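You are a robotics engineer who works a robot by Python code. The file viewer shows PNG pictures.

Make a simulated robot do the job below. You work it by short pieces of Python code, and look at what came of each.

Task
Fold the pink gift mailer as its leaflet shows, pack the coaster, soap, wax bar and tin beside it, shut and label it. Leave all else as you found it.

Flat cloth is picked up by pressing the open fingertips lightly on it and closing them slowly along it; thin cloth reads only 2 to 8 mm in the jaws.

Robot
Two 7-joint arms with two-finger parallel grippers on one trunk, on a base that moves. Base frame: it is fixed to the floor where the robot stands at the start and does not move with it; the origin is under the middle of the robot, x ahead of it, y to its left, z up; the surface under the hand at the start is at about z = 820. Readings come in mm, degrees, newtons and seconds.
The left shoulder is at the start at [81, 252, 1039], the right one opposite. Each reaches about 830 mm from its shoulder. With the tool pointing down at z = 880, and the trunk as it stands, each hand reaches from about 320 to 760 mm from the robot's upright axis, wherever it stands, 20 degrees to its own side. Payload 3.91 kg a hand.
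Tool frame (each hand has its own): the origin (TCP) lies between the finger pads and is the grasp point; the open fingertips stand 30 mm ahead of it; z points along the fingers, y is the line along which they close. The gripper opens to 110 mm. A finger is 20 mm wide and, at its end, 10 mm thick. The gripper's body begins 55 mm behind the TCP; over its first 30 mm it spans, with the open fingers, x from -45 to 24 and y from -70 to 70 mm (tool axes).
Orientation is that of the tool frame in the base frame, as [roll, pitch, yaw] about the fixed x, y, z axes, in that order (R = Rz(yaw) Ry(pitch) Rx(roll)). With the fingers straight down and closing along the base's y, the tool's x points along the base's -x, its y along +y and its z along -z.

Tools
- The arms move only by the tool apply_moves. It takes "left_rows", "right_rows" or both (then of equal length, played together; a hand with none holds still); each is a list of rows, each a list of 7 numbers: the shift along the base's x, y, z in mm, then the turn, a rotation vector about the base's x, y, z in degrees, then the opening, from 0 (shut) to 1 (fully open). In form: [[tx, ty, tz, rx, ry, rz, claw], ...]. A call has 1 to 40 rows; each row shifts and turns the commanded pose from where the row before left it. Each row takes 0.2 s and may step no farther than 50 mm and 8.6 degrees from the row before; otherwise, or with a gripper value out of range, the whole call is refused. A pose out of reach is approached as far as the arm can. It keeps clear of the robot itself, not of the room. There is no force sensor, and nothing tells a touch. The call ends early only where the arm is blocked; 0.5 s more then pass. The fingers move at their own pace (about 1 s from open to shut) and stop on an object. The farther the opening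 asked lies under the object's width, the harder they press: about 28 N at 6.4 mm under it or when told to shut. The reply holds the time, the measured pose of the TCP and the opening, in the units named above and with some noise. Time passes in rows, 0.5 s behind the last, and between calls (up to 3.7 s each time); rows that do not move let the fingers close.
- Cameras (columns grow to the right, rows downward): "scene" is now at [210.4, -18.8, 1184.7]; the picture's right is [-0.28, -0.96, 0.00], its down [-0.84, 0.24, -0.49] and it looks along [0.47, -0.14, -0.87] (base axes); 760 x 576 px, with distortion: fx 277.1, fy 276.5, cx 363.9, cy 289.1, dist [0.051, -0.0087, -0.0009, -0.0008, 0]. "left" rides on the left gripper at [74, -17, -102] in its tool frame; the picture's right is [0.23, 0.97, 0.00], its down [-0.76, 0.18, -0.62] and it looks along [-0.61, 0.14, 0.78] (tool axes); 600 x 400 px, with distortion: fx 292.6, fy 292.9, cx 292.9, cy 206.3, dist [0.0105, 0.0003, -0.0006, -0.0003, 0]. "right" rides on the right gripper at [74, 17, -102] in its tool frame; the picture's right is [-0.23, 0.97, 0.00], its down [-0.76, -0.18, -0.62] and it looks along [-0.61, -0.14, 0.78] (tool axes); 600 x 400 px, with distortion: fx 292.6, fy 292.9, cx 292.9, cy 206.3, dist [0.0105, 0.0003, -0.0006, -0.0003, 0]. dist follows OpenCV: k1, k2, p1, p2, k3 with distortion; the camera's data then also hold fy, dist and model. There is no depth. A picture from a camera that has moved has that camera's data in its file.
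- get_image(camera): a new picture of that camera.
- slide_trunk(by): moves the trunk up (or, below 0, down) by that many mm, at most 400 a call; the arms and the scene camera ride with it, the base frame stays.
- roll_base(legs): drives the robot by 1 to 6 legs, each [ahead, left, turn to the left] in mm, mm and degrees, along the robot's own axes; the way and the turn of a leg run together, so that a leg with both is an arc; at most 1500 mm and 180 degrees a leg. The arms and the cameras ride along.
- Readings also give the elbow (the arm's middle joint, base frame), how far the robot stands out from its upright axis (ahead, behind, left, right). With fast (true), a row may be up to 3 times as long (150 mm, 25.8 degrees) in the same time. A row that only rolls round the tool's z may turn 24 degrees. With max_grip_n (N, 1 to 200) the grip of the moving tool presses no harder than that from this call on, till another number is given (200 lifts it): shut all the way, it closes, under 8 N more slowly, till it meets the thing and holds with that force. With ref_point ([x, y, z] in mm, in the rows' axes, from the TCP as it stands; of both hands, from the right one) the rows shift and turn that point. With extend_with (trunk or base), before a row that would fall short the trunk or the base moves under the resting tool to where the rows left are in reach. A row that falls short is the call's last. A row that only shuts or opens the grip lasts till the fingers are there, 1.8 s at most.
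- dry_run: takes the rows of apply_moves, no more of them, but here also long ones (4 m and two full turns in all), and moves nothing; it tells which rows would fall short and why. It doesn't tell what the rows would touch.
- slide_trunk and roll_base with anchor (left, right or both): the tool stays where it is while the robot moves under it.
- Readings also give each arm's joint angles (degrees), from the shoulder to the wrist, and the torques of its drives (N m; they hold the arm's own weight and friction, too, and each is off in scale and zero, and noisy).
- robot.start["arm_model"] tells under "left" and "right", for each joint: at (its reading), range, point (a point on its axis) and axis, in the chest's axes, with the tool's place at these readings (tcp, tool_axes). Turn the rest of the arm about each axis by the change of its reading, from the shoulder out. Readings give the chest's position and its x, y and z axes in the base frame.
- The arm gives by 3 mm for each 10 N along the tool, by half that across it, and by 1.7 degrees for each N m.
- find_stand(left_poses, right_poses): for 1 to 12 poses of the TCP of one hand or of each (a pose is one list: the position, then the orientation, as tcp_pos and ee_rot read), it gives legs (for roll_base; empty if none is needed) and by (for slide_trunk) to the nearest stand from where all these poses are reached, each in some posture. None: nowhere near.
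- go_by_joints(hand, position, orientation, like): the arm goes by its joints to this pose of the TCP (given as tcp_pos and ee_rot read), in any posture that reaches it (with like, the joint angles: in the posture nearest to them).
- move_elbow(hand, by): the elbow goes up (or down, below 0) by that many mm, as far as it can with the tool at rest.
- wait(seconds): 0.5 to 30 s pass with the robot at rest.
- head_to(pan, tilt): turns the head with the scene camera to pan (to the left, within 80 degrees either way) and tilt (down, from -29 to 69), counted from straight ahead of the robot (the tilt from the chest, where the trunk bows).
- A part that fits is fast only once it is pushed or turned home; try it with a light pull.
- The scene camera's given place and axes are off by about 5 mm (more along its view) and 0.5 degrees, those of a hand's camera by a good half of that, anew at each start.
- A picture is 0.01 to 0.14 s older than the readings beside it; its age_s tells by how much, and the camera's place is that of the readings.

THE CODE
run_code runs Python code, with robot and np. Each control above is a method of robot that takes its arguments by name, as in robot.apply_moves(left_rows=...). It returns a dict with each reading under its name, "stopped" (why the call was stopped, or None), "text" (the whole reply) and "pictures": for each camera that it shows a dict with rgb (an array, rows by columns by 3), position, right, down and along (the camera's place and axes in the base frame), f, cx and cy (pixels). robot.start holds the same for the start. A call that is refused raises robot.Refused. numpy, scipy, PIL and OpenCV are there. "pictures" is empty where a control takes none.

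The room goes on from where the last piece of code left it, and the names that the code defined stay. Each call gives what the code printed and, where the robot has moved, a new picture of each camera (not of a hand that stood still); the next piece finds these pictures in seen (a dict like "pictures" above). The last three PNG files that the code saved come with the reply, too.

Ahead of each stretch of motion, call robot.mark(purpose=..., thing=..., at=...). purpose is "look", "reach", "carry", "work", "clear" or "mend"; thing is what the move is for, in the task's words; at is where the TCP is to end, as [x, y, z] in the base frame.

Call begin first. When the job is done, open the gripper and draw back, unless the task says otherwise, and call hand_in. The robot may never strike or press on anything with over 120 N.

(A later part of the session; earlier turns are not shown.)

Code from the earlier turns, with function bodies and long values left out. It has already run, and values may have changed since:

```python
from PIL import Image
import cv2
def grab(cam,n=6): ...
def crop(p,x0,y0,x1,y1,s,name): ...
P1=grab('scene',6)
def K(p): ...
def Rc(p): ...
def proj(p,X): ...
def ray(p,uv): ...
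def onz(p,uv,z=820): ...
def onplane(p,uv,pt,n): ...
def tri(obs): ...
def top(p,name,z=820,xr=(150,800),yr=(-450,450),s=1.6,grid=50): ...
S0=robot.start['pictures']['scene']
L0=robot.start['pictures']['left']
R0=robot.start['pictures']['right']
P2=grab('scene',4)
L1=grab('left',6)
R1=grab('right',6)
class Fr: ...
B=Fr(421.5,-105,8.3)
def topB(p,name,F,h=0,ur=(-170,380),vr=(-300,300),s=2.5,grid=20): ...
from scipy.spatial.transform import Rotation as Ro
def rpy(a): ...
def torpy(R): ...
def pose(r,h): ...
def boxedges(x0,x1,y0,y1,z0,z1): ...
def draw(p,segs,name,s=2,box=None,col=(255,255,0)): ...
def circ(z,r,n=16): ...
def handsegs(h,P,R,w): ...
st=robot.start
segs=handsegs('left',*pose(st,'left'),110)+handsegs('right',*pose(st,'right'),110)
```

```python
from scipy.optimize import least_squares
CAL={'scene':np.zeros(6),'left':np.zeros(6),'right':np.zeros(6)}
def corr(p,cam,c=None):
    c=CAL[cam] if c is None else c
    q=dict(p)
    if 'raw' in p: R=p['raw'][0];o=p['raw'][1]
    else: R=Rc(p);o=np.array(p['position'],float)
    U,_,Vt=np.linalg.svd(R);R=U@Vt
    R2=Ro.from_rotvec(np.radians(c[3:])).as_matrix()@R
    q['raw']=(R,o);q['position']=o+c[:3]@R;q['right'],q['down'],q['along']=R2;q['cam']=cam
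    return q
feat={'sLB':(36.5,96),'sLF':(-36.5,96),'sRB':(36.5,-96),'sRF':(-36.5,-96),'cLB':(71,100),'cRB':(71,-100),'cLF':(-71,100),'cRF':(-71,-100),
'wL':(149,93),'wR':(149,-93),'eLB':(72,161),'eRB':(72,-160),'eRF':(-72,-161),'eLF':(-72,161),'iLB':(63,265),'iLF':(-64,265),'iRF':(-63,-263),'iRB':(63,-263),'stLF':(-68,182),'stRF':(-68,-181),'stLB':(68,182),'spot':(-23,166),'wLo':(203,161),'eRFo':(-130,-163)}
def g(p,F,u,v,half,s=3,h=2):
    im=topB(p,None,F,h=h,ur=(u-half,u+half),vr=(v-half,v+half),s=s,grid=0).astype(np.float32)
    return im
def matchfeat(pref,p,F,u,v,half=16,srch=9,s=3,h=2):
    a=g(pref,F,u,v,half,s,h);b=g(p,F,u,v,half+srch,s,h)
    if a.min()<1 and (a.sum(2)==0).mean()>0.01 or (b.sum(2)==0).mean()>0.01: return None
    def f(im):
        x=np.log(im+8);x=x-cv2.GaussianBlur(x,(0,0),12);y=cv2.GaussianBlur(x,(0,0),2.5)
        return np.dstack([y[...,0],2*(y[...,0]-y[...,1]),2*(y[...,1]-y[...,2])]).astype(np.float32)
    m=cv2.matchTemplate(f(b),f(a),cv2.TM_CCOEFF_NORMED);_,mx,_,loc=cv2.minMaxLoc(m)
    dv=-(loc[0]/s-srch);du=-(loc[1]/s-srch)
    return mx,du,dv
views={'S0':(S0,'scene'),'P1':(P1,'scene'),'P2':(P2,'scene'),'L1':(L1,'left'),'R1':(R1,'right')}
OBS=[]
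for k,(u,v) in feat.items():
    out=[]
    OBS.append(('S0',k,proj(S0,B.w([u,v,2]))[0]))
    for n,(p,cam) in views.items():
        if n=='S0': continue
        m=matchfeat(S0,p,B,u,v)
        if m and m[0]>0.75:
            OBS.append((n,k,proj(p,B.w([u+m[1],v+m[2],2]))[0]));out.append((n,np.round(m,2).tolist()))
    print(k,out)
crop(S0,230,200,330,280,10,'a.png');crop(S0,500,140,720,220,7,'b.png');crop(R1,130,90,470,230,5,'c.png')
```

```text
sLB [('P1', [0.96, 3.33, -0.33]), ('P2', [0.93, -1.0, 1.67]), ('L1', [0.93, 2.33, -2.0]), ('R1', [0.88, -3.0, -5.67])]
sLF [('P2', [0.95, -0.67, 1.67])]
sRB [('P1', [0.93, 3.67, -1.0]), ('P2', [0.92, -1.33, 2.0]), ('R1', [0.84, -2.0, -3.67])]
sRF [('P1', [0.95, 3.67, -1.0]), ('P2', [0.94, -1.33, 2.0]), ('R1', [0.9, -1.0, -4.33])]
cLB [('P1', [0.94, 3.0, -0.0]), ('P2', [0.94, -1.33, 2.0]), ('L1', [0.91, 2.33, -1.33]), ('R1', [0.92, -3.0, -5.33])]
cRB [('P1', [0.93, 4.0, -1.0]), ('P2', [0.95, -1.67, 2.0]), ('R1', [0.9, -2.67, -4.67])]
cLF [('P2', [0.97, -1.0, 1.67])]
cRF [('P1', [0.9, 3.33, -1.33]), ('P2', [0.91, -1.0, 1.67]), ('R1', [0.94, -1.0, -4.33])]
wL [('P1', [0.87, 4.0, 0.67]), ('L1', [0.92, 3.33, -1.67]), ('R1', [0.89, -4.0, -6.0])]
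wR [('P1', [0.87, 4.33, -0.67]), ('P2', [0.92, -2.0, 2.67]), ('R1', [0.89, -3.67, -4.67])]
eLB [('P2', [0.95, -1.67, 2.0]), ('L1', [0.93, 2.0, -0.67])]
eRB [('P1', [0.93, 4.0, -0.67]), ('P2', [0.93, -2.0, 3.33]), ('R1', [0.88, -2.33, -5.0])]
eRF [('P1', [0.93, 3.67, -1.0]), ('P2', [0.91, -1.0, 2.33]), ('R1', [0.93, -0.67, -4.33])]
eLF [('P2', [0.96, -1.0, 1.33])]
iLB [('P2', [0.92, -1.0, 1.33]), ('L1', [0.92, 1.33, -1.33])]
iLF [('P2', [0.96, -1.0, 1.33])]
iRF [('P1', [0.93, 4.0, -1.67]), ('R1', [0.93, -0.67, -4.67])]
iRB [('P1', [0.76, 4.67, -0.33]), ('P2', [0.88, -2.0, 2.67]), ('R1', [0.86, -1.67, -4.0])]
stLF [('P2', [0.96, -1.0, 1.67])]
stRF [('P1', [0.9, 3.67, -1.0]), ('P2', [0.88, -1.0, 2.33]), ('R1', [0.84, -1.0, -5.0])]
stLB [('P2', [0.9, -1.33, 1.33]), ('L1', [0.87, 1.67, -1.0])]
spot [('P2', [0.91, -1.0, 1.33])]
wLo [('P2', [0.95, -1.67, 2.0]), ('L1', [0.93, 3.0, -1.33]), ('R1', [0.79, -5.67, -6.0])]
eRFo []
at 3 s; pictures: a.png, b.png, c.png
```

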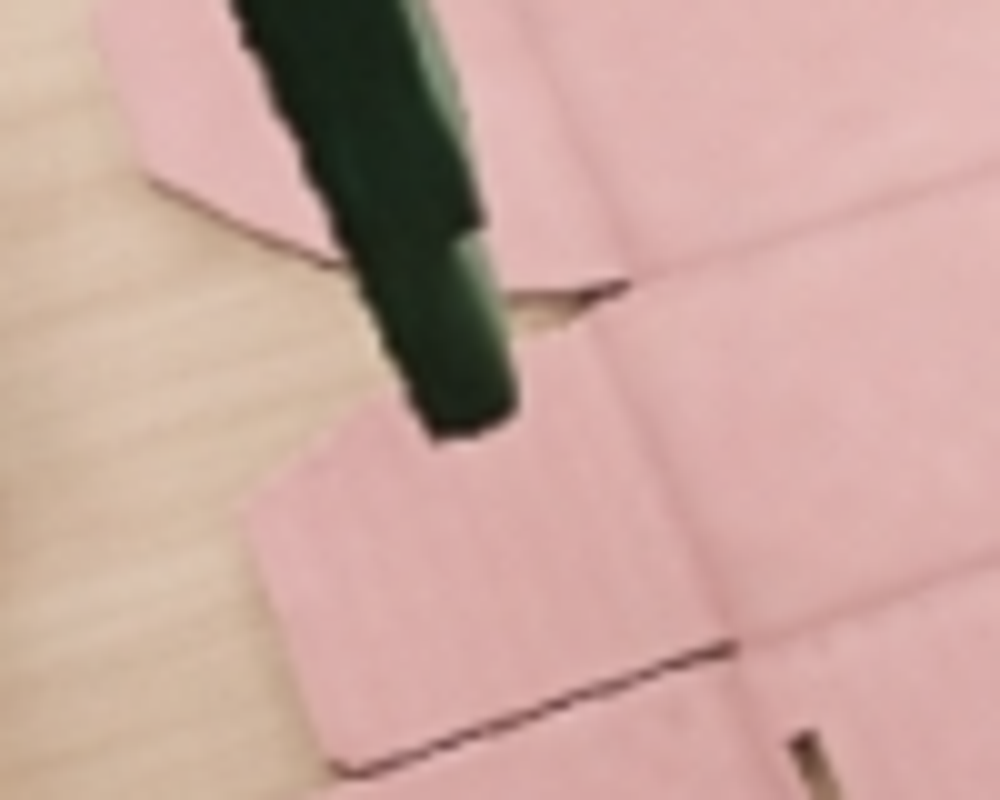

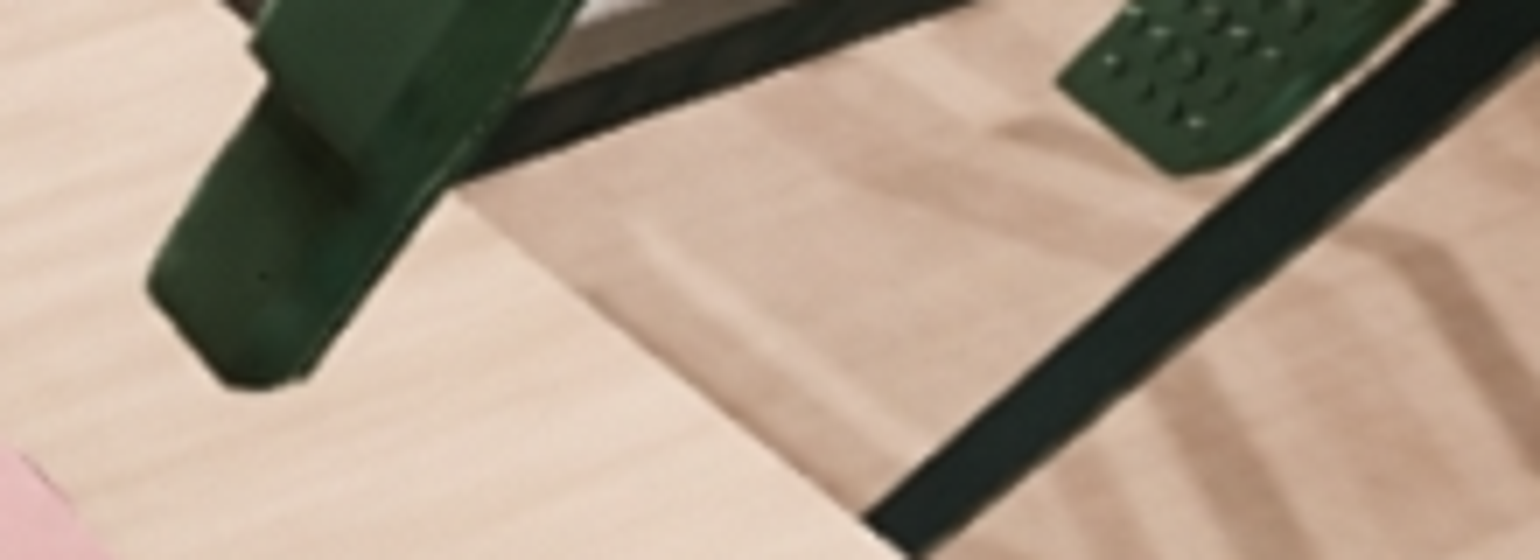

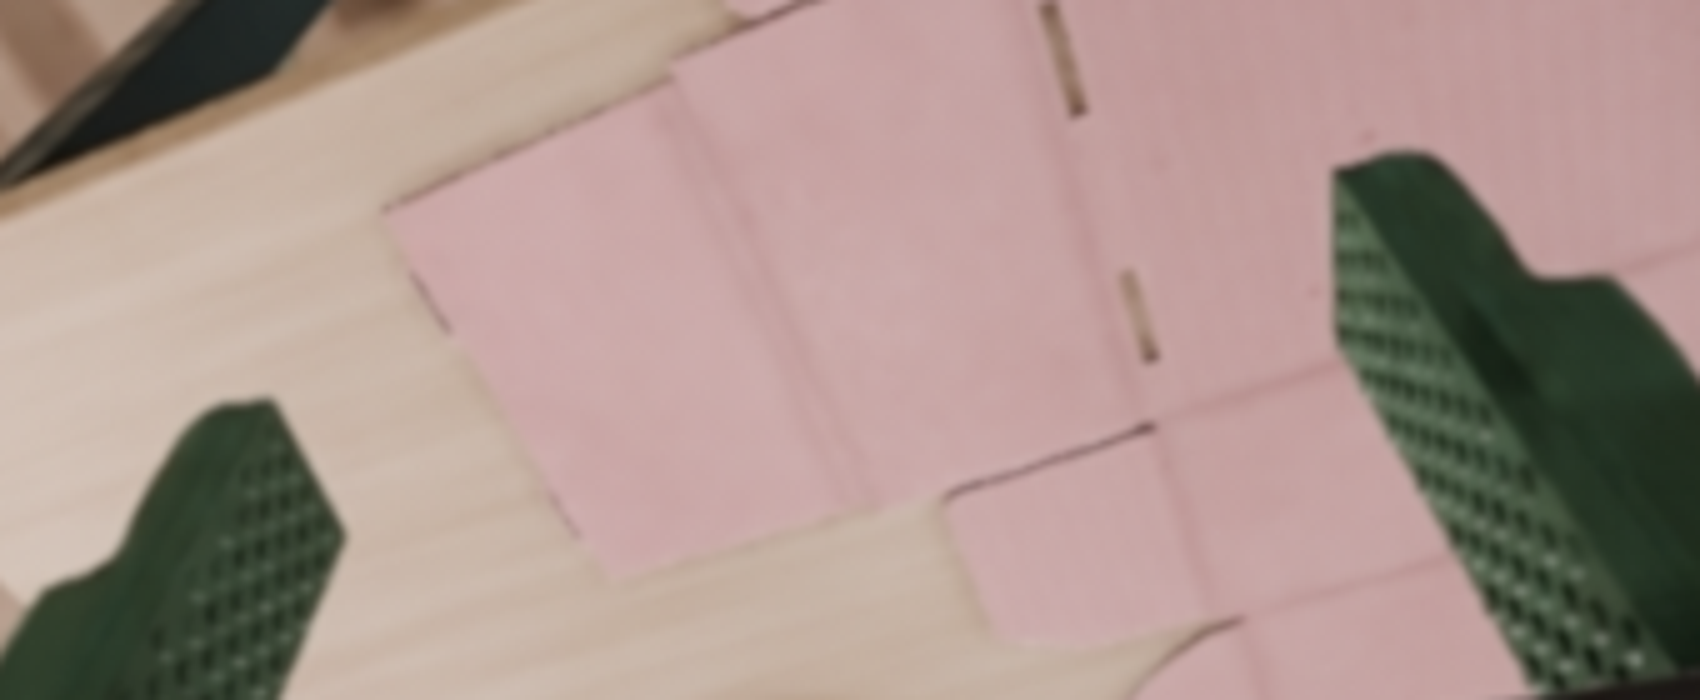

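```python
def nat(X,Y,s,x0=0,y0=0): return np.array([x0+(X+.5)/s-.5,y0+(Y+.5)/s-.5])
PL,RL=pose(st,'left');PR,RR=pose(st,'right')
TIPS=[('L1',PL,RL,(1,-55.1),nat(541,362,3)),('L1',PL,RL,(-1,-55.1),nat(542,466,3)),('L1',PL,RL,(1,55.1),nat(1196,503,3)),('L1',PL,RL,(-1,55.1),nat(1149,586,3)),
('R1',PR,RR,(1,-55),nat(272,400,5,130,90)),('R1',PR,RR,(-1,-55),nat(345,537,5,130,90)),('R1',PR,RR,(1,55),nat(1333,172,5,130,90)),('R1',PR,RR,(-1,55),nat(1334,335,5,130,90)),
('S0',PR,RR,(-1,-55),nat(1056,80,7,500,140)),('S0',PR,RR,(1,-55),nat(1178,177,7,500,140)),('S0',PR,RR,(1,55),nat(305,378,7,500,140)),('S0',PL,RL,(1,-55.1),nat(435,440,10,230,200))]
def bundle(OBS,TIPS,zprior=(821.6,5)):
    keys=sorted({o[1] for o in OBS})
    x0=np.r_[CAL['scene'],CAL['left'],CAL['right'],zprior[0],9,30,0,np.concatenate([B.w([*feat[k],0])[:2] for k in keys])]
    def res(x):
        c={'scene':x[:6],'left':x[6:12],'right':x[12:18]};z,a,tz,dy=x[18:22];XY=x[22:].reshape(-1,2)
        V={n:corr(p,cam,c[cam]) for n,(p,cam) in views.items()}
        r=[]
        for n,k,uv in OBS: r+=list((proj(V[n],[*XY[keys.index(k)],z])[0]-uv)/0.4)
        for n,P,R,(sx,y),uv in TIPS: r+=list((proj(V[n],P+R@np.array([sx*a,y+np.sign(y)*dy,tz]))[0]-uv)/0.7)
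        r+=list(x[:6]/[3,3,5,.4,.4,.4])+list(x[6:12]/[1.8,1.8,3,.25,.25,.25])+list(x[12:18]/[1.8,1.8,3,.25,.25,.25])+[(z-zprior[0])/zprior[1],(a-9)/1.5,(tz-30)/.7,dy/0.7]
        return np.array(r)
    s=least_squares(res,x0,loss='soft_l1');x=s.x
    sd=np.sqrt(np.diag(np.linalg.inv(s.jac.T@s.jac)))
    print('rms',np.sqrt(np.mean(s.fun**2)));print(np.round(x[:18].reshape(3,6),2),np.round(x[18:22],2));print(np.round(sd[:24],2))
    return x,dict(zip(keys,x[22:].reshape(-1,2)))
x,XY=bundle(OBS,TIPS)
CAL={'scene':x[:6],'left':x[6:12],'right':x[12:18]}
for k in XY: print(k,np.round(B.l([*XY[k],0])[:2]-feat[k],1))
```

```text
rms 0.5968462000651997
[[ 1.54  0.3  -3.85 -0.1  -0.13  0.23]
 [-0.06 -1.18 -1.96 -0.17 -0.05  0.05]
 [-0.53 -2.07 -5.4   0.65 -0.17 -0.1 ]] [8.2316e+02 9.2300e+00 2.8730e+01 5.0000e-01]
[0.56 0.6  0.41 0.09 0.07 0.04 0.55 0.67 0.85 0.17 0.15 0.12 0.44 0.58
 0.74 0.12 0.12 0.07 1.11 0.16 0.58 0.3  0.87 0.38]
cLB [-0.9 -1.5]
cLF [-1.6 -2. ]
cRB [-0.  -3.4]
cRF [-0.9 -3.5]
eLB [-1.2 -0.9]
eLF [-1.8 -1.8]
eRB [ 0.3 -3.6]
eRF [-0.6 -3.8]
eRFo [-1.3 -4.4]
iLB [-1.8 -1.4]
iLF [-2.2 -1.3]
iRB [ 0.6 -5. ]
iRF [-0.2 -5.2]
sLB [-0.9 -1.9]
sLF [-1.2 -1.9]
sRB [-0.3 -3. ]
sRF [-0.6 -3.3]
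spot [-1.6 -1.6]
stLB [-1.5 -1.2]
stLF [-1.9 -1.5]
stRF [-0.6 -4.1]
wL [-0.2 -1.4]
wLo [-0.7 -0.9]
wR [ 0.6 -2.9]
at 3 s; pictures: none, as the robot has not moved
```

```python
c=B.w([-0.7,-2.6,0]);B=Fr(c[0],c[1],8.5,821.0);print(B.c)
def unit(v): v=np.array(v,float);return v/np.linalg.norm(v)
def ori(z,x,F=None):
    z=unit(z);x=np.array(x,float);x=unit(x-z*(x@z));R=np.c_[x,np.cross(z,x),z]
    return (F.R@R) if F is not None else R
CMD={'left':[PL.copy(),RL.copy(),1.0],'right':[PR.copy(),RR.copy(),1.0]}
def tip(F,pt,z,x,off=(0,0,30)):
    R=ori(z,x,F);return F.w(pt)-R@np.array(off,float),R
def longrows(h,poses,start=None):
    P,R,g=start or CMD[h];rows=[]
    for q in poses:
        g=q[2] if len(q)>2 else g
        rows.append([*(q[0]-P),*np.degrees(Ro.from_matrix(q[1]@R.T).as_rotvec()),g]);P,R=q[0],q[1]
    return [[float(v) for v in r] for r in rows]
def dry(L=None,R=None,full=False):
    kw={}
    if L: kw['left_rows']=longrows('left',L)
    if R: kw['right_rows']=longrows('right',R)
    r=robot.dry_run(**kw);print(r['text']);return r
D=(0,0,-1)
r=dry(L=[tip(B,(280,105,40),D,(0,1,0)),tip(B,(280,105,0),D,(0,1,0))]);print(r.keys())
r=dry(L=[tip(B,(-160,60,60),D,(0,1,0)),tip(B,(-160,60,-10),D,(0,1,0))])
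r=dry(R=[tip(B,(-160,-70,60),D,(0,-1,0)),tip(B,(-160,-70,-10),D,(0,-1,0))])
r=dry(R=[tip(B,(0,-40,60),D,(-1,0,0)),tip(B,(0,-40,0),D,(-1,0,0))])
def fs(L=None,R=None):
    kw={}
    if L: kw['left_poses']=[[*map(float,q[0]),*map(float,torpy(q[1]))] for q in L]
    if R: kw['right_poses']=[[*map(float,q[0]),*map(float,torpy(q[1]))] for q in R]
    r=robot.find_stand(**kw);print(r['text']);return r
fs(L=[tip(B,(280,105,0),D,(0,1,0))],R=[tip(B,(-160,-70,-10),(0.2,0,-1),(0,-1,0))]);
```

```text
[ 421.18265807 -107.67381639  821.        ]
every row is in reach
dict_keys(['stopped', 'text', 'every row is in reach', 'pictures'])
left hand would fall short: row 1, 2 (row 1: the arm would meet the robot's body; short by 18.0 mm and 6.0 degrees; another posture of the arm reaches the last pose; with extend_with the robot looks for a place from which the rows are in reach)
right hand would fall short: row 1, 2 (row 1: joint 4 at its end (1 is at the shoulder); short by 70.0 mm and 38.0 degrees; the last pose is in reach with the trunk moved by 150.0 mm; with extend_with the robot looks for a place from which the rows are in reach)
every row is in reach
legs: [[0.0, 0.0, -30.0]]
by: 0.0
at 3 s; pictures: scene
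```

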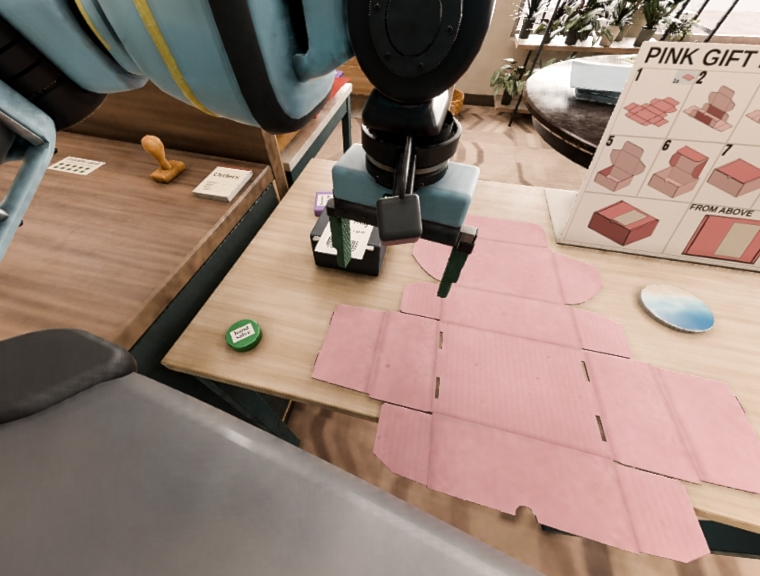

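```python
S0c,P1c,P2c,L1c,R1c=corr(S0,'scene'),corr(P1,'scene'),corr(P2,'scene'),corr(L1,'left'),corr(R1,'right')
X,e=tri([(S0c,nat(369,497,2)),(L1c,nat(1046,622,3)),(P2c,nat(725,519,2))]);print('label corner',X,B.l(X),e)
X,e=tri([(S0c,nat(441,514,2)),(L1c,nat(941,568,3)),(P2c,nat(755,551,2))]);print('disp corner',X,B.l(X),e)
print('label other corner',B.l(onz(S0c,nat(232,534,2),880)))
print('soap',B.l(onz(P2c,[nat(629,420,2),nat(633,386,2)],845)))
from scipy.spatial.transform import Slerp
from scipy.interpolate import CubicSpline, PchipInterpolator
def rv(R): return np.degrees(Ro.from_matrix(R).as_rotvec())
def dense(h,wps,start=None,smooth=True):
    P0,R0_,g0=start or CMD[h]
    W=[(np.array(P0),R0_,g0)]
    for q in wps: W.append((np.array(q[0],float),q[1],q[2] if len(q)>2 else W[-1][2]))
    s=[0]
    for a,b in zip(W[:-1],W[1:]): s.append(s[-1]+max(np.linalg.norm(b[0]-a[0]),np.linalg.norm(rv(b[1]@a[1].T))*5,abs(b[2]-a[2])*60,1e-3))
    s=np.array(s);Ps=np.array([w[0] for w in W])
    fp=PchipInterpolator(s,Ps) if smooth and len(W)>2 else (lambda t: np.stack([np.interp(t,s,Ps[:,i]) for i in range(3)],-1))
    sl=Slerp(s,Ro.from_matrix([w[1] for w in W]));G=[w[2] for w in W]
    return s[-1],(lambda t:(np.array(fp(min(t,s[-1]))),sl(min(t,s[-1])).as_matrix(),float(np.interp(t,s,G))))
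def seq(h,wps,step=30,start=None,smooth=True,ease=True,n=None):
    Ltot,f=dense(h,wps,start,smooth)
    if n is None: n=max(1,int(np.ceil(Ltot/step))+(2 if ease and Ltot>1.5*step else 0))
    w=np.ones(n)
    if ease and n>=4: w[0]=w[-1]=0.35;w[1]=w[-2]=0.75
    t=np.cumsum(w)/w.sum()*Ltot
    return [f(x) for x in t]
def split(h,poses):
    out=[];a=tuple(CMD[h])
    for b in poses:
        k=int(np.ceil(max(np.linalg.norm(b[0]-a[0])/49,np.linalg.norm(rv(b[1]@a[1].T))/8.5,1e-6)))
        if k>1: out+=seq(h,[b],start=a,n=k,ease=False)
        else: out.append(b)
        a=b
    return out
LAST=[st]
def brief(r,F=None):
    F=F or B
    for h in('left','right'):
        P,R=pose(r,h);c=CMD[h]
        print(h,'tipB',np.round(F.l(P+R@[0,0,30]),1),'err',np.round((P-c[0])@F.R,1),'rot',np.round(rv(R@c[1].T)@F.R,1),'w',r[h+'_gripper_width'],'q',r[h+'_joint angles'],'tq',r[h+'_joint torques'])
    print('t',r['time'],'stopped',r['stopped'],'chest',r['chest position'],'base',r['robot x, y, heading'])
def play(L=None,R=None,check=True,quiet=False,**kw):
    S={}
    if L: S['left']=split('left',L)
    if R: S['right']=split('right',R)
    n=max(len(v) for v in S.values())
    for h in S: S[h]=S[h]+[S[h][-1]]*(n-len(S[h]))
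    for i in range(0,n,40):
        rows={h+'_rows':longrows(h,S[h][i:i+40]) for h in S}
        if check:
            d=robot.dry_run(**rows)
            if 'every row is in reach' not in d['text']: print('NOT RUN:',d['text']);return None
        r=robot.apply_moves(**rows,**kw);LAST[0]=r
        for h in S: q=S[h][i:i+40][-1];CMD[h]=[q[0].copy(),q[1].copy(),q[2]]
        if r['stopped']: print('STOPPED',r['text']);break
    if not quiet: brief(r)
    return r
def test(L=None,R=None):
    S={}
    if L: S['left']=L
    if R: S['right']=R
    n=max(len(v) for v in S.values())
    for h in S: S[h]=S[h]+[S[h][-1]]*(n-len(S[h]))
    d=robot.dry_run(**{h+'_rows':longrows(h,S[h]) for h in S});print(n,d['text'])
def W(q,g): return (q[0],q[1],g)
def mark(p,t,q): robot.mark(purpose=p,thing=t,at=[float(round(v,1)) for v in q[0]])
def sd(a): return np.sin(np.radians(a))
def cd(a): return np.cos(np.radians(a))
def Rhold(z,tilt=20,u=-50,v=-30): return W(tip(B,(u,v,z),(sd(tilt),0,-cd(tilt)),(-1,0,0),off=(9.2,0,30)),1.0)
def Lpad(u,z,tilt=2,v=107,out=0,g=1.0):
    # far finger's pad edge at (u,v,z); tool x=+v ; tool y = z cross x = (+u) for z down
    R=ori((-sd(tilt)*cd(out),-sd(out),-cd(tilt)*cd(out)),(0,1,0),B)
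    sy=np.sign((R[:,1])@B.R[:,0])
    return (B.w((u,v,z))-R@np.array([0,sy*55*g,30]),R,g)
for t in(10,20,25,30): test(R=[Rhold(60,t),Rhold(0,t)])
test(L=[Lpad(280,100),Lpad(280,0)],R=[Rhold(60),Rhold(0)])
print(Lpad(280,0))
```

```text
label corner [484.94005206 138.12827763 899.36316841] [ 99.38893683 233.67822737  78.36316841] [array([-0.2, -0.2]), array([-0.8, -0.3]), array([-0.4,  0. ])]
disp corner [521.54399904 123.91967934 828.73191219] [133.49065651 214.21529042   7.73191219] [array([-0.2, -0.4]), array([0.3, 0.2]), array([0. , 0.5])]
label other corner [[121.50351557 322.27996746  59.        ]]
soap [[265.47138601 376.47110619  24.        ]
 [324.25748174 392.85408212  24.        ]]
2 every row is in reach
2 right hand would fall short: row 2 (row 2: joint 4 at its end (1 is at the shoulder); short by 30.0 mm and 0.0 degrees; the last pose is in reach with the trunk moved by 50.0 mm; with extend_with the robot looks for a place from which the rows are in reach)
2 right hand would fall short: row 1, 2 (row 1: joint 4 at its end (1 is at the shoulder); short by 55.0 mm and 8.0 degrees; the last pose is in reach with the trunk moved by 100.0 mm; with extend_with the robot looks for a place from which the rows are in reach)
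2 right hand would fall short: row 1, 2 (row 1: joint 4 at its end (1 is at the shoulder); short by 77.0 mm and 13.0 degrees; the last pose is in reach with the trunk moved by 100.0 mm; with extend_with the robot looks for a place from which the rows are in reach)
2 right hand would fall short: row 2 (row 2: joint 4 at its end (1 is at the shoulder); short by 40.0 mm and 0.0 degrees; the last pose is in reach with the trunk moved by 50.0 mm; with extend_with the robot looks for a place from which the rows are in reach)
(array([628.96424151,  31.567705  , 852.90119713]), array([[-0.14780941,  0.98841338, -0.03451616],
       [ 0.98901586,  0.14771937, -0.00515847],
       [ 0.        , -0.0348995 , -0.99939083]]), 1.0)
at 3 s; pictures: scene
```

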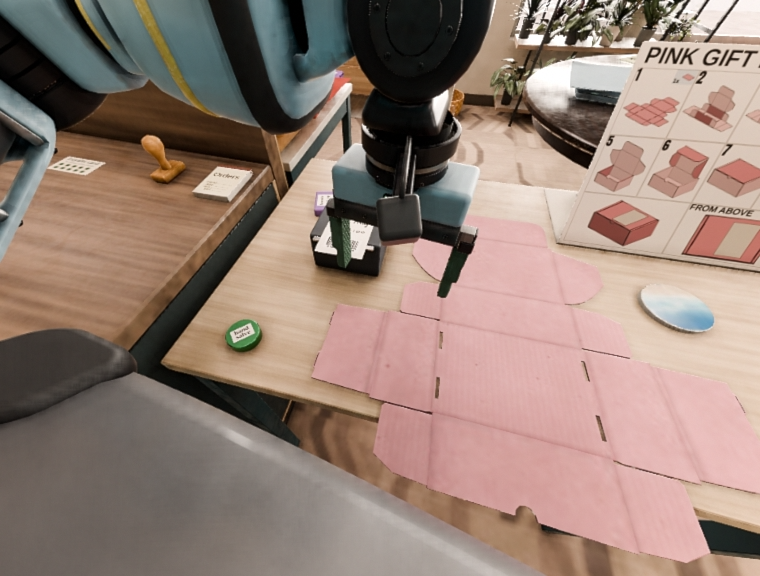

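```python
for v in(-20,-10,0):
    for t in (15,18): print(v,t,end=' ');test(R=[Rhold(60,t,v=v),Rhold(-4,t,v=v)])
```

```text
-20 15 2 every row is in reach
-20 18 2 every row is in reach
-10 15 2 every row is in reach
-10 18 2 every row is in reach
0 15 2 every row is in reach
0 18 2 every row is in reach
at 3 s; pictures: scene
```

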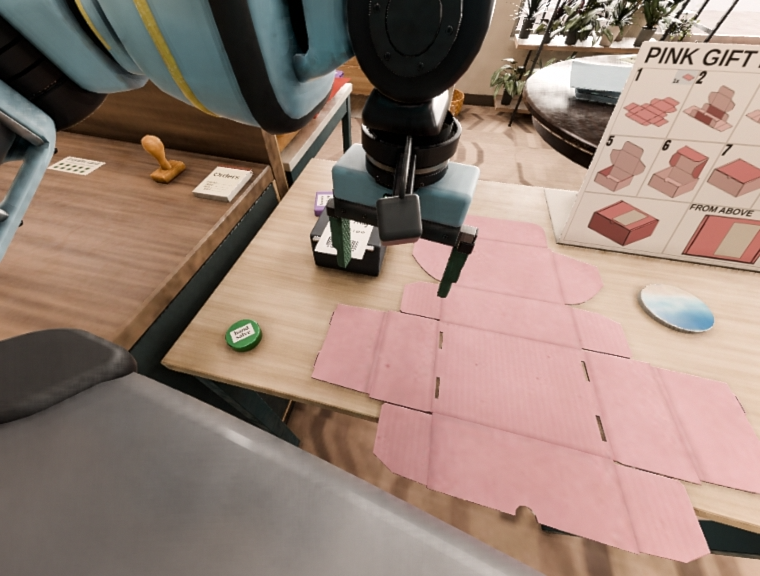

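```python
RH=lambda z: Rhold(z,16,v=-10)
qL=Lpad(281,25);qR=RH(14)
mark('reach','pink gift mailer: floor and back wall',qL)
robot.head_to(pan=-4,tilt=52)
a=Lpad(270,105,v=115)
Ls=seq('left',[a,qL],step=32)
Rs=seq('right',[RH(110),qR],n=len(Ls))
r=play(L=Ls,R=Rs)
def snap(*cams,n=3):
    return [corr(grab(c,n),c) for c in cams]
def up(p,name,s=2): Image.fromarray(p['rgb']).resize((p['rgb'].shape[1]*s,p['rgb'].shape[0]*s),Image.BICUBIC).save(name)
S2,L2,R2=snap('scene','left','right');ST2=r
topB(L2,'a.png',B,h=1.5,ur=(140,380),vr=(-120,180),s=5,grid=10);topB(R2,'b.png',B,h=1.5,ur=(-100,200),vr=(-200,200),s=3.5,grid=20);
```

```text
left tipB [228.5 107.1  28.7] err [2.4 0.  1.8] rot [ 0.2 -0.2 -0. ] w 110.2 q [127.1, 4.0, -90.1, 53.3, 94.0, -93.3, -32.0] tq [22.21, 0.64, 6.91, 0.65, 0.15, 0.17, 0.09]
right tipB [-40.3  -9.4  16.9] err [0.8 0.7 0.3] rot [-0.2 -0.   0.1] w 110.1 q [-32.3, 144.2, 69.2, 141.1, -98.9, 72.8, -83.0] tq [13.27, 1.5, 6.58, -1.16, -0.41, -0.02, -0.07]
t 8.3 stopped None chest [65.2, 0.4, 1048.7] base [2.0, 2.3, 0.1]
at 8 s; pictures: scene, right, left, a.png, b.png
```

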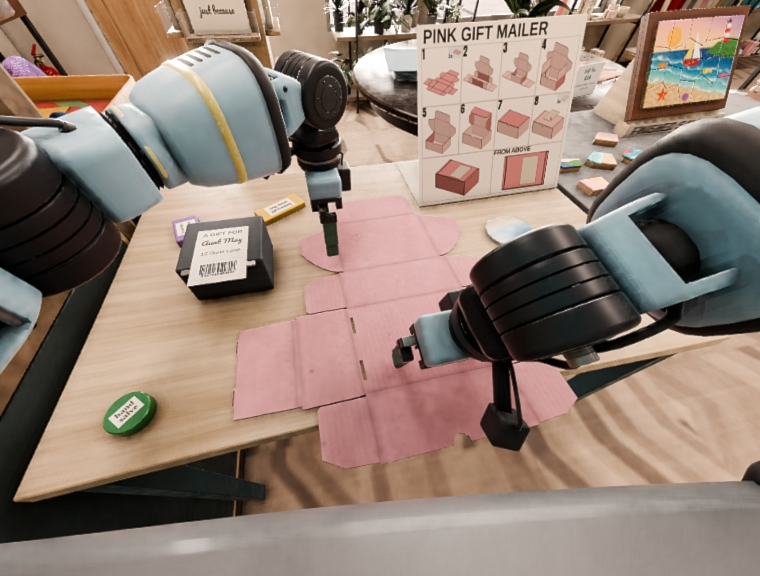

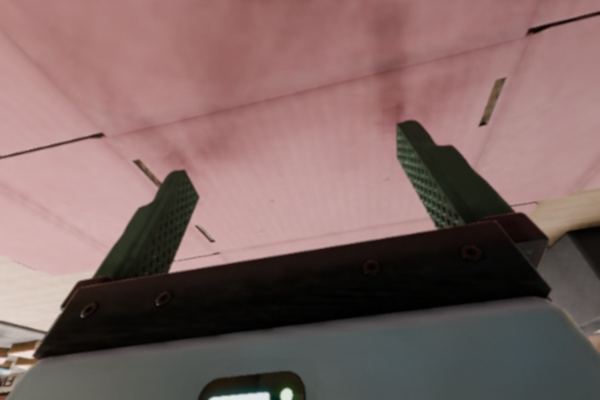

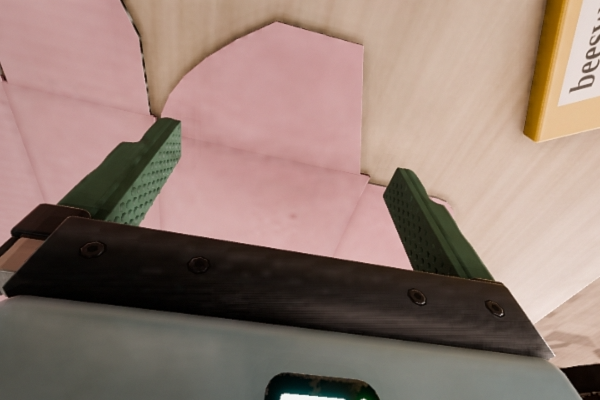

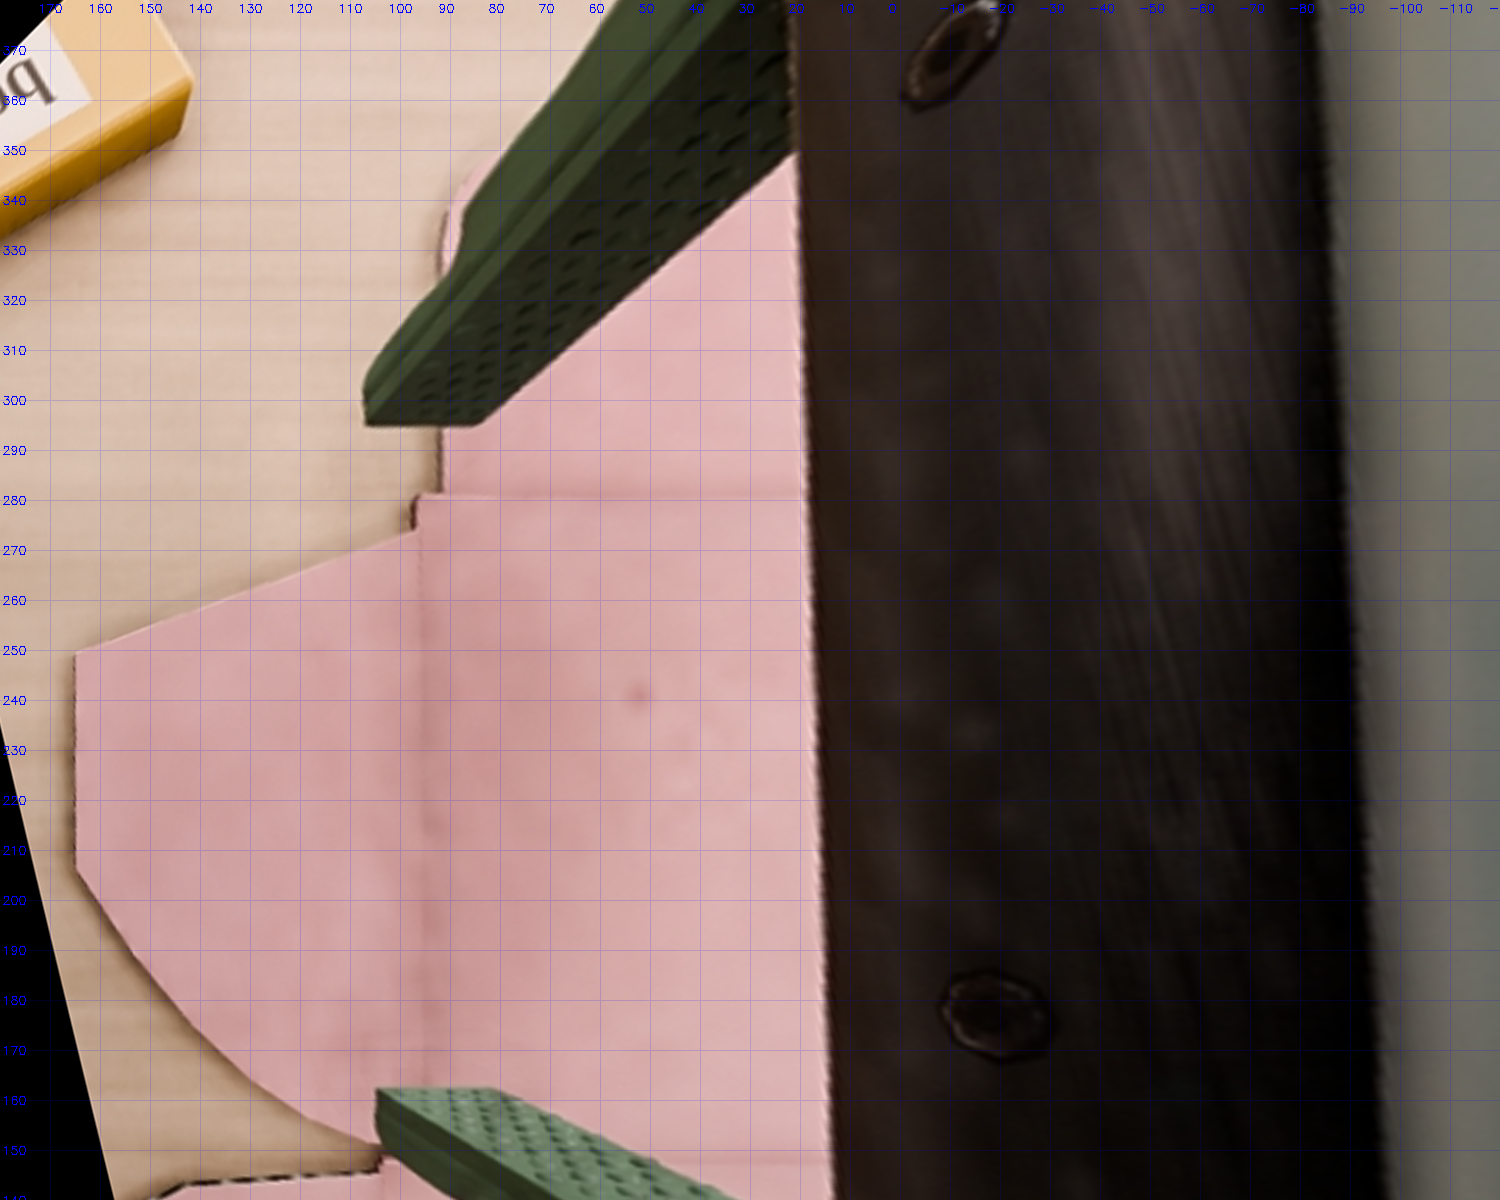

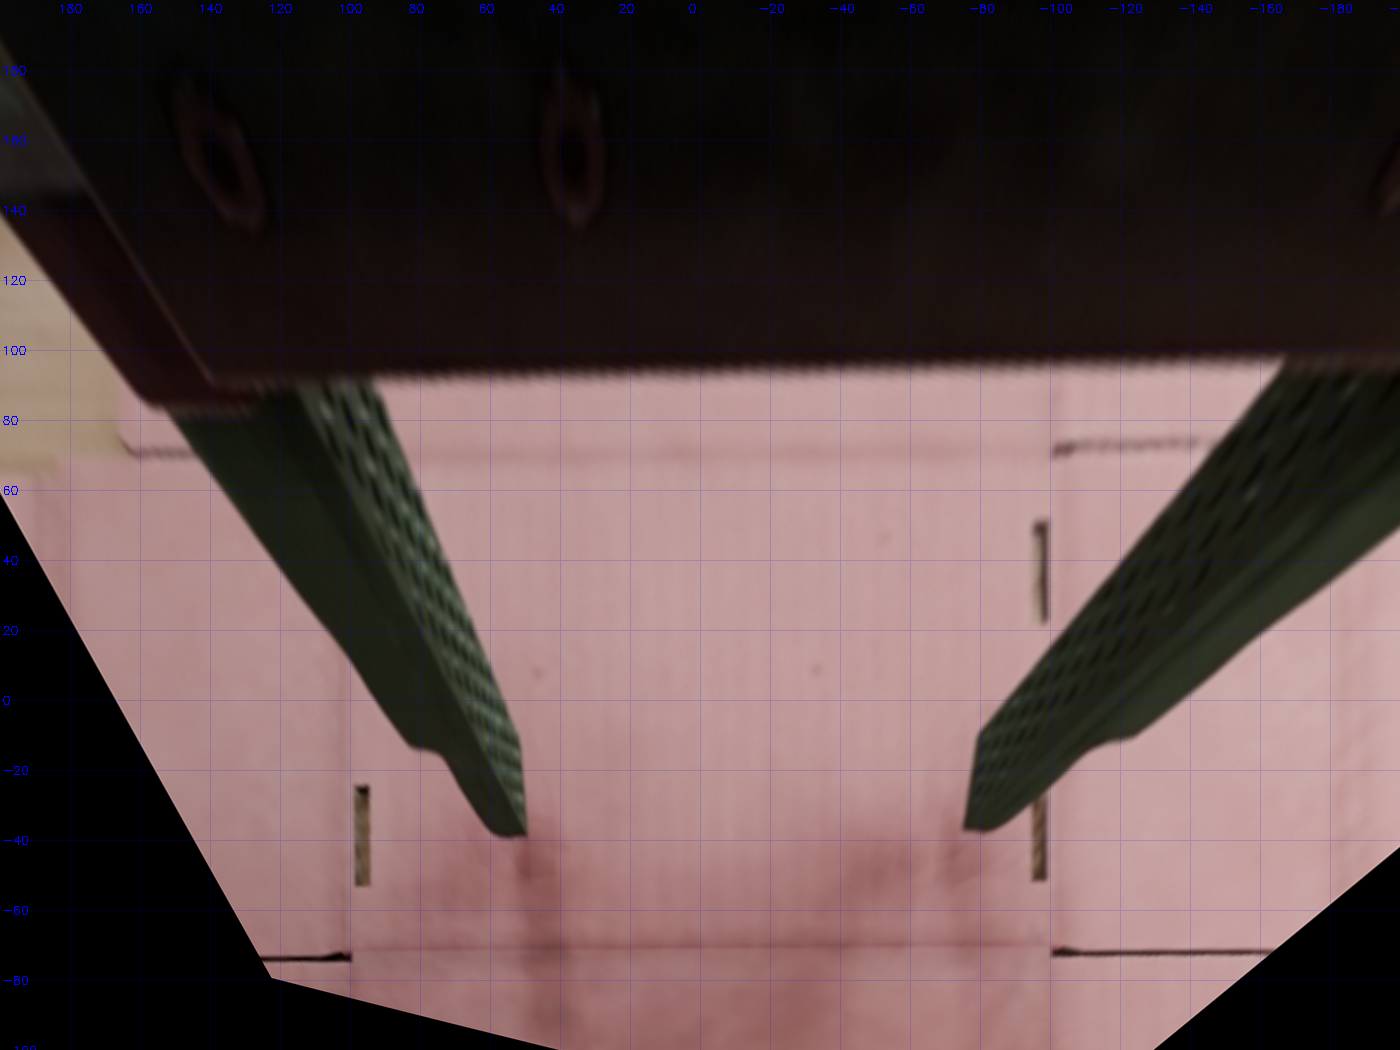

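```python
CT={}
for h,p in(('left',L0),('right',R0)):
    P,R=pose(st,h);q=corr(p,h,np.zeros(6));CT[h]=(R.T@(q['raw'][1]-P),q['raw'][0]@R);print(h,CT[h][0])
def toolpose(p,h):
    Rr,o=p['raw'];R=Rr.T@CT[h][1];return o-R@CT[h][0],R
for h,p in(('left',L2),('right',R2)):
    P,R=toolpose(p,h);print(h,np.round((P-CMD[h][0])@B.R,1),np.round(rv(R@CMD[h][1].T)@B.R,2))
feat.update({'wLf':(249,161),'lidL':(277,92),'eLBt':(143,141),'spot2':(241,48),'wRf':(249,-161),'lidR':(277,-92)})
views={'S0':(S0,'scene'),'P1':(P1,'scene'),'P2':(P2,'scene'),'L1':(L1,'left'),'R1':(R1,'right'),'S2':(S2,'scene'),'L2':(L2,'left'),'R2':(R2,'right')}
OBS=[]
refs={k:'S0' for k in feat};refs.update({'wLf':'L2','lidL':'L2','eLBt':'L2','spot2':'L2','wLo':'L2'})
for k,(u,v) in feat.items():
    out=[];rn=refs[k];pr=corr(*views[rn])
    tmp=[(rn,k,proj(pr,B.w([u,v,2]))[0])]
    for n,(p,cam) in views.items():
        if n==rn: continue
        pc=corr(p,cam)
        m=matchfeat(pr,pc,B,u,v,half=13,srch=7,s=4)
        if m and m[0]>0.75 and max(abs(m[1]),abs(m[2]))<6.5:
            tmp.append((n,k,proj(pc,B.w([u+m[1],v+m[2],2]))[0]));out.append((n,np.round(m,1).tolist()))
    if len(tmp)>1: OBS+=tmp
    print(k,out)
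x,XY=bundle(OBS,TIPS)
for k in XY: print(k,np.round(B.l([*XY[k],0])[:2]-feat[k],1),end='; ')
```

```text
left [  72.17343653  -15.82923948 -104.09865627]
right [  72.43357457   19.17360883 -102.5       ]
left [ 1.1  2.3 -0. ] [ 0.2  -0.14  0.14]
right [ 0.1 -0.1 -0.2] [-0.36  0.02  0.23]
sLB [('P1', [1.0, 0.8, -0.2]), ('P2', [0.9, 0.8, -0.5]), ('L1', [0.9, 1.2, -0.2]), ('R1', [0.9, 0.2, -0.2]), ('S2', [0.9, 0.2, -0.2])]
sLF [('P2', [0.9, 1.2, -0.5]), ('R1', [0.9, 1.0, -0.8]), ('S2', [1.0, 0.5, -0.0]), ('R2', [0.9, -1.8, -0.8])]
sRB [('P1', [0.9, 0.8, 0.2]), ('P2', [0.9, 0.8, -0.0]), ('R1', [0.8, -1.5, 1.0]), ('R2', [0.8, 3.2, 0.5])]
sRF [('P1', [0.9, -0.0, 0.5]), ('P2', [0.9, 1.0, -0.0]), ('R1', [0.9, 1.0, 0.2])]
cLB [('P1', [0.9, -0.0, -0.0]), ('P2', [0.9, 0.2, -0.0]), ('L1', [0.9, -0.0, -0.0]), ('R1', [0.9, 0.2, 0.2]), ('S2', [0.9, -0.0, -0.2])]
cRB [('P1', [0.9, -0.0, 0.2]), ('P2', [0.9, -0.2, -0.0]), ('R1', [0.9, -0.5, -0.2]), ('R2', [0.8, -1.5, 0.5])]
cLF [('P2', [1.0, 0.5, -0.0]), ('S2', [1.0, -0.0, -0.0])]
cRF [('P1', [0.9, 0.2, 0.2]), ('P2', [0.9, 0.5, 0.2]), ('R1', [1.0, -0.0, -0.0]), ('R2', [0.9, -1.8, 1.2])]
wL [('P1', [0.9, 0.5, -0.0]), ('L1', [0.9, 0.2, -0.2]), ('R1', [0.9, 1.0, 0.2]), ('S2', [0.9, -0.2, 1.2])]
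wR [('P1', [0.8, -0.2, 0.2]), ('P2', [0.9, -0.2, 0.2]), ('R1', [0.9, -0.2, -0.0]), ('S2', [0.9, -0.0, -1.0])]
eLB [('P1', [0.9, -0.0, -0.0]), ('P2', [1.0, 0.2, 0.2]), ('L1', [0.9, -0.0, 0.2]), ('S2', [0.9, -0.0, 0.5])]
eRB [('P1', [0.9, -0.0, 0.8]), ('P2', [0.9, -0.5, 1.2]), ('R1', [0.9, -0.2, -0.5])]
eRF [('P1', [0.9, 0.5, 0.8]), ('P2', [0.9, 0.2, 0.8]), ('R1', [0.9, -0.0, 0.5])]
eLF [('P2', [1.0, 0.5, -0.2]), ('S2', [1.0, -0.0, -0.0])]
iLB [('P2', [0.9, 1.0, -0.2]), ('L1', [0.9, -0.0, -0.8]), ('S2', [0.9, -0.0, -0.0])]
iLF [('P2', [1.0, 0.8, -0.0]), ('S2', [1.0, 0.2, -0.0])]
iRF [('P1', [0.9, 0.5, 0.8]), ('R1', [0.9, -0.0, 0.5])]
iRB [('P1', [0.8, -0.2, 0.8]), ('P2', [0.8, -0.5, 0.5]), ('R1', [0.8, -0.0, 0.8])]
stLF [('P2', [1.0, 0.8, -0.0]), ('S2', [0.9, 0.2, -0.2])]
stRF [('P1', [0.9, 0.5, 0.5]), ('P2', [0.9, -0.0, 0.2]), ('R1', [0.8, -0.0, -0.0])]
stLB [('P2', [0.9, 0.8, -0.8]), ('L1', [0.8, -0.0, -0.2]), ('S2', [0.9, -0.0, -0.0])]
spot [('P2', [0.9, 0.5, -0.2]), ('S2', [0.9, -0.0, -0.0])]
wLo []
eRFo []
wLf []
lidL []
eLBt []
spot2 [('P1', [0.8, 2.5, -3.8]), ('S2', [0.8, 3.0, -3.8])]
wRf [('P1', [0.8, -0.2, 0.2]), ('P2', [0.8, -1.2, -0.2]), ('S2', [0.8, -1.0, -0.2])]
lidR [('P2', [0.8, -0.2, -0.0]), ('S2', [0.8, 0.2, 0.2])]
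rms 0.8932504671356587
[[ 1.95 -0.28 -3.52  0.05 -0.04  0.22]
 [-0.58 -0.99 -1.3  -0.25 -0.26 -0.05]
 [-0.75 -1.34 -4.29  0.44 -0.22 -0.1 ]] [8.2165e+02 9.1800e+00 2.8730e+01 1.5000e-01]
[0.51 0.59 0.38 0.07 0.07 0.03 0.59 0.65 0.76 0.16 0.16 0.13 0.3  0.56
 0.56 0.09 0.07 0.07 0.65 0.18 0.57 0.27 0.57 0.35]
cLB [0.4 0.5]; cLF [0.3 0.2]; cRB [0.1 0. ]; cRF [ 0.1 -0. ]; eLB [0.4 0.8]; eLF [0.3 0.3]; eRB [0.2 0.6]; eRF [0.4 0.3]; iLB [0.6 0.6]; iLF [0.4 0.9]; iRB [-0.1  0.5]; iRF [0.4 0.3]; lidR [-0.1  0.6]; sLB [1.  0.2]; sLF [ 0.6 -0.1]; sRB [0.9 0.6]; sRF [0.7 0.1]; spot [0.4 0.4]; spot2 [ 0.7 -1.9]; stLB [0.5 0.4]; stLF [0.5 0.4]; stRF [ 0.3 -0.2]; wL [0.8 0.6]; wR [0.  0.2]; wRf [-0.6  0.4];
at 8 s; pictures: none, as the robot has not moved
```

```python
for h,p in(('left',L2),('right',R2)):
    P,R=pose(ST2,h);print(h,R.T@(p['raw'][1]-P),np.round(p['raw'][0]@R,4).tolist())
    P,R=pose(st,h);print('  start',CT[h][0],np.round(CT[h][1],4).tolist())
for i in range(3):
    g_=robot.get_image(camera='left');p=g_['pictures']['left'];print(p['position'],p['along'],p['age_s'],g_['text'],g_['taken'])
print(seen['left']['position'],L1['position'],L0['position'])
print(ST2['text'])
```

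```text
left [  74.42790777  -17.12496791 -102.25337168] [[0.2283, 0.9736, -0.0006], [-0.7616, 0.1782, -0.623], [-0.6065, 0.1427, 0.7822]]
  start [  72.17343653  -15.82923948 -104.09865627] [[0.2258, 0.9742, -0.0016], [-0.7621, 0.1756, -0.6232], [-0.6068, 0.1419, 0.7821]]
right [  73.26749308   18.47219427 -102.2175743 ] [[-0.2251, 0.9743, 0.0014], [-0.7631, -0.1754, -0.6221], [-0.6058, -0.1411, 0.783]]
  start [  72.43357457   19.17360883 -102.5       ] [[-0.2273, 0.9738, -0.0011], [-0.7624, -0.1787, -0.6219], [-0.6059, -0.1405, 0.7831]]
[607.6 103.3 982.7] [ 0.206  -0.5797 -0.7884] 0.071 taken 
[607.6 103.3 982.7] [ 0.206  -0.5797 -0.7884] 0.071 taken 
[607.6 103.3 982.7] [ 0.206  -0.5797 -0.7884] 0.071 taken 
[607.6 103.3 982.7] [ 353.    61.4 1084.7] [ 353.    61.4 1084.7]
time: 8.3
left_tcp_pos: [632.3, 32.1, 879.7]
left_ee_rot: [-178.2, -0.2, 98.5]
left_gripper_width: 110.2
left_joint angles: [127.1, 4.0, -90.1, 53.3, 94.0, -93.3, -32.0]
left_joint torques: [22.21, 0.64, 6.91, 0.65, 0.15, 0.17, 0.09]
left_elbow: [413.6, 246.0, 1057.5]
right_tcp_pos: [374.5, -124.1, 866.7]
right_ee_rot: [-179.8, 16.0, -171.3]
right_gripper_width: 110.1
right_joint angles: [-32.3, 144.2, 69.2, 141.1, -98.9, 72.8, -83.0]
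right_joint torques: [13.27, 1.5, 6.58, -1.16, -0.41, -0.02, -0.07]
right_elbow: [345.1, -424.0, 1140.9]
left joints allow a turn about the tool's z of: [140.0, -200.0]
right joints allow a turn about the tool's z of: [260.0, -90.0]
trunk travel left (down, up): [-300.0, 214.0]
robot x, y, heading: [2.0, 2.3, 0.1]
stands out: [704.0, 316.0, 316.0, 496.0]
chest position: [65.2, 0.4, 1048.7]
chest axes: [[0.8319, 0.0, -0.5549], [0.0, 1.0, -0.0001], [0.5549, 0.0, 0.8319]]
head pan, tilt: [-4.1, 52.0]
at 8 s; pictures: none, as the robot has not moved
```

```python
B=Fr(B.c[0],B.c[1],8.5,820.0)
AM=robot.start['arm_model']
def fk(r,h):
    m=AM[h];q=np.radians(np.array(r[h+'_joint angles'])-np.array(m['at']))
    Rm=np.eye(3);t=np.zeros(3);pts=[];axs=[]
    for p,a,d in zip(m['point'],m['axis'],q):
        p=np.array(p);a=unit(a);pts.append(Rm@p+t);axs.append(Rm@a)
        Rj=Ro.from_rotvec(a*d).as_matrix();t=Rm@(p-Rj@p)+t;Rm=Rm@Rj
    tcp=Rm@np.array(m['tcp'])+t
    C=np.array(r['chest axes']).T
    if C[0,2]<0 and False: C=C.T
    c=np.array(r['chest position'])
    return c+C@tcp,np.array([c+C@p for p in pts]),np.array([C@a for a in axs])
for rr in(st,ST2):
    for h in('left','right'): print(h,np.round(fk(rr,h)[0]-rr[h+'_tcp_pos'],1))
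def force(r0,r1,h,F=None):
    F=F or B
    tcp,pts,axs=fk(r1,h);P,R=pose(r1,h);tp=tcp+R@[0,0,30]
    J=np.cross(axs,tp-pts)/1000
    dt=np.array(r1[h+'_joint torques'])-np.array(r0[h+'_joint torques'])
    w=np.array([1,1,1,1.3,3,3,3])
    f=np.linalg.lstsq(J*w[:,None],dt*w,rcond=None)[0]
    return np.round(f@F.R,1)
qL=Lpad(278,-1.0);qR=RH(-3.0)
mark('reach','pink gift mailer: floor and back wall',qL)
r=play(L=seq('left',[qL],n=6),R=seq('right',[qR],n=6))
print('force by hands',force(ST2,r,'left'),force(ST2,r,'right'))
ST3=r;L3,R3=snap('left','right')
for h,p in(('left',L3),('right',R3)):
    P,R=toolpose(p,h);print(h,np.round((P-CMD[h][0])@B.R,1),np.round(rv(R@CMD[h][1].T)@B.R,2))
crop(L3,330,120,480,240,8,'a.png')
```

```text
left [0.3 0.1 0.7]
right [1.7 0.4 0.1]
left [-0.3  0.3  0.5]
right [0.8 0.3 0.2]
left tipB [222.6 108.7   2.4] err [-0.6  1.6  1.5] rot [ 0.2 -0.3  0.1] w 110.2 q [124.4, 5.1, -90.6, 55.8, 92.3, -91.0, -30.7] tq [21.45, 0.32, 7.1, 0.35, -0.04, 0.01, 0.15]
right tipB [-40.7  -9.8   5.2] err [0.4 0.2 5.6] rot [-0.1 -0.1  0.3] w 109.9 q [-33.6, 144.4, 67.5, 141.3, -101.9, 71.8, -82.0] tq [10.19, 2.06, 2.99, -1.27, 0.02, 0.13, -0.19]
t 9.8 stopped None chest [64.5, 0.5, 1047.2] base [2.0, 2.3, 0.1]
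force by hands [ 0.1  0.4 -0.9] [  1.8  -0.9 -12.4]
left [-2.1  2.7 -0.5] [ 0.05 -0.18  0.14]
right [-0.4  0.1  4.1] [-0.05 -0.23  0.22]
at 10 s; pictures: scene, right, left, a.png
```

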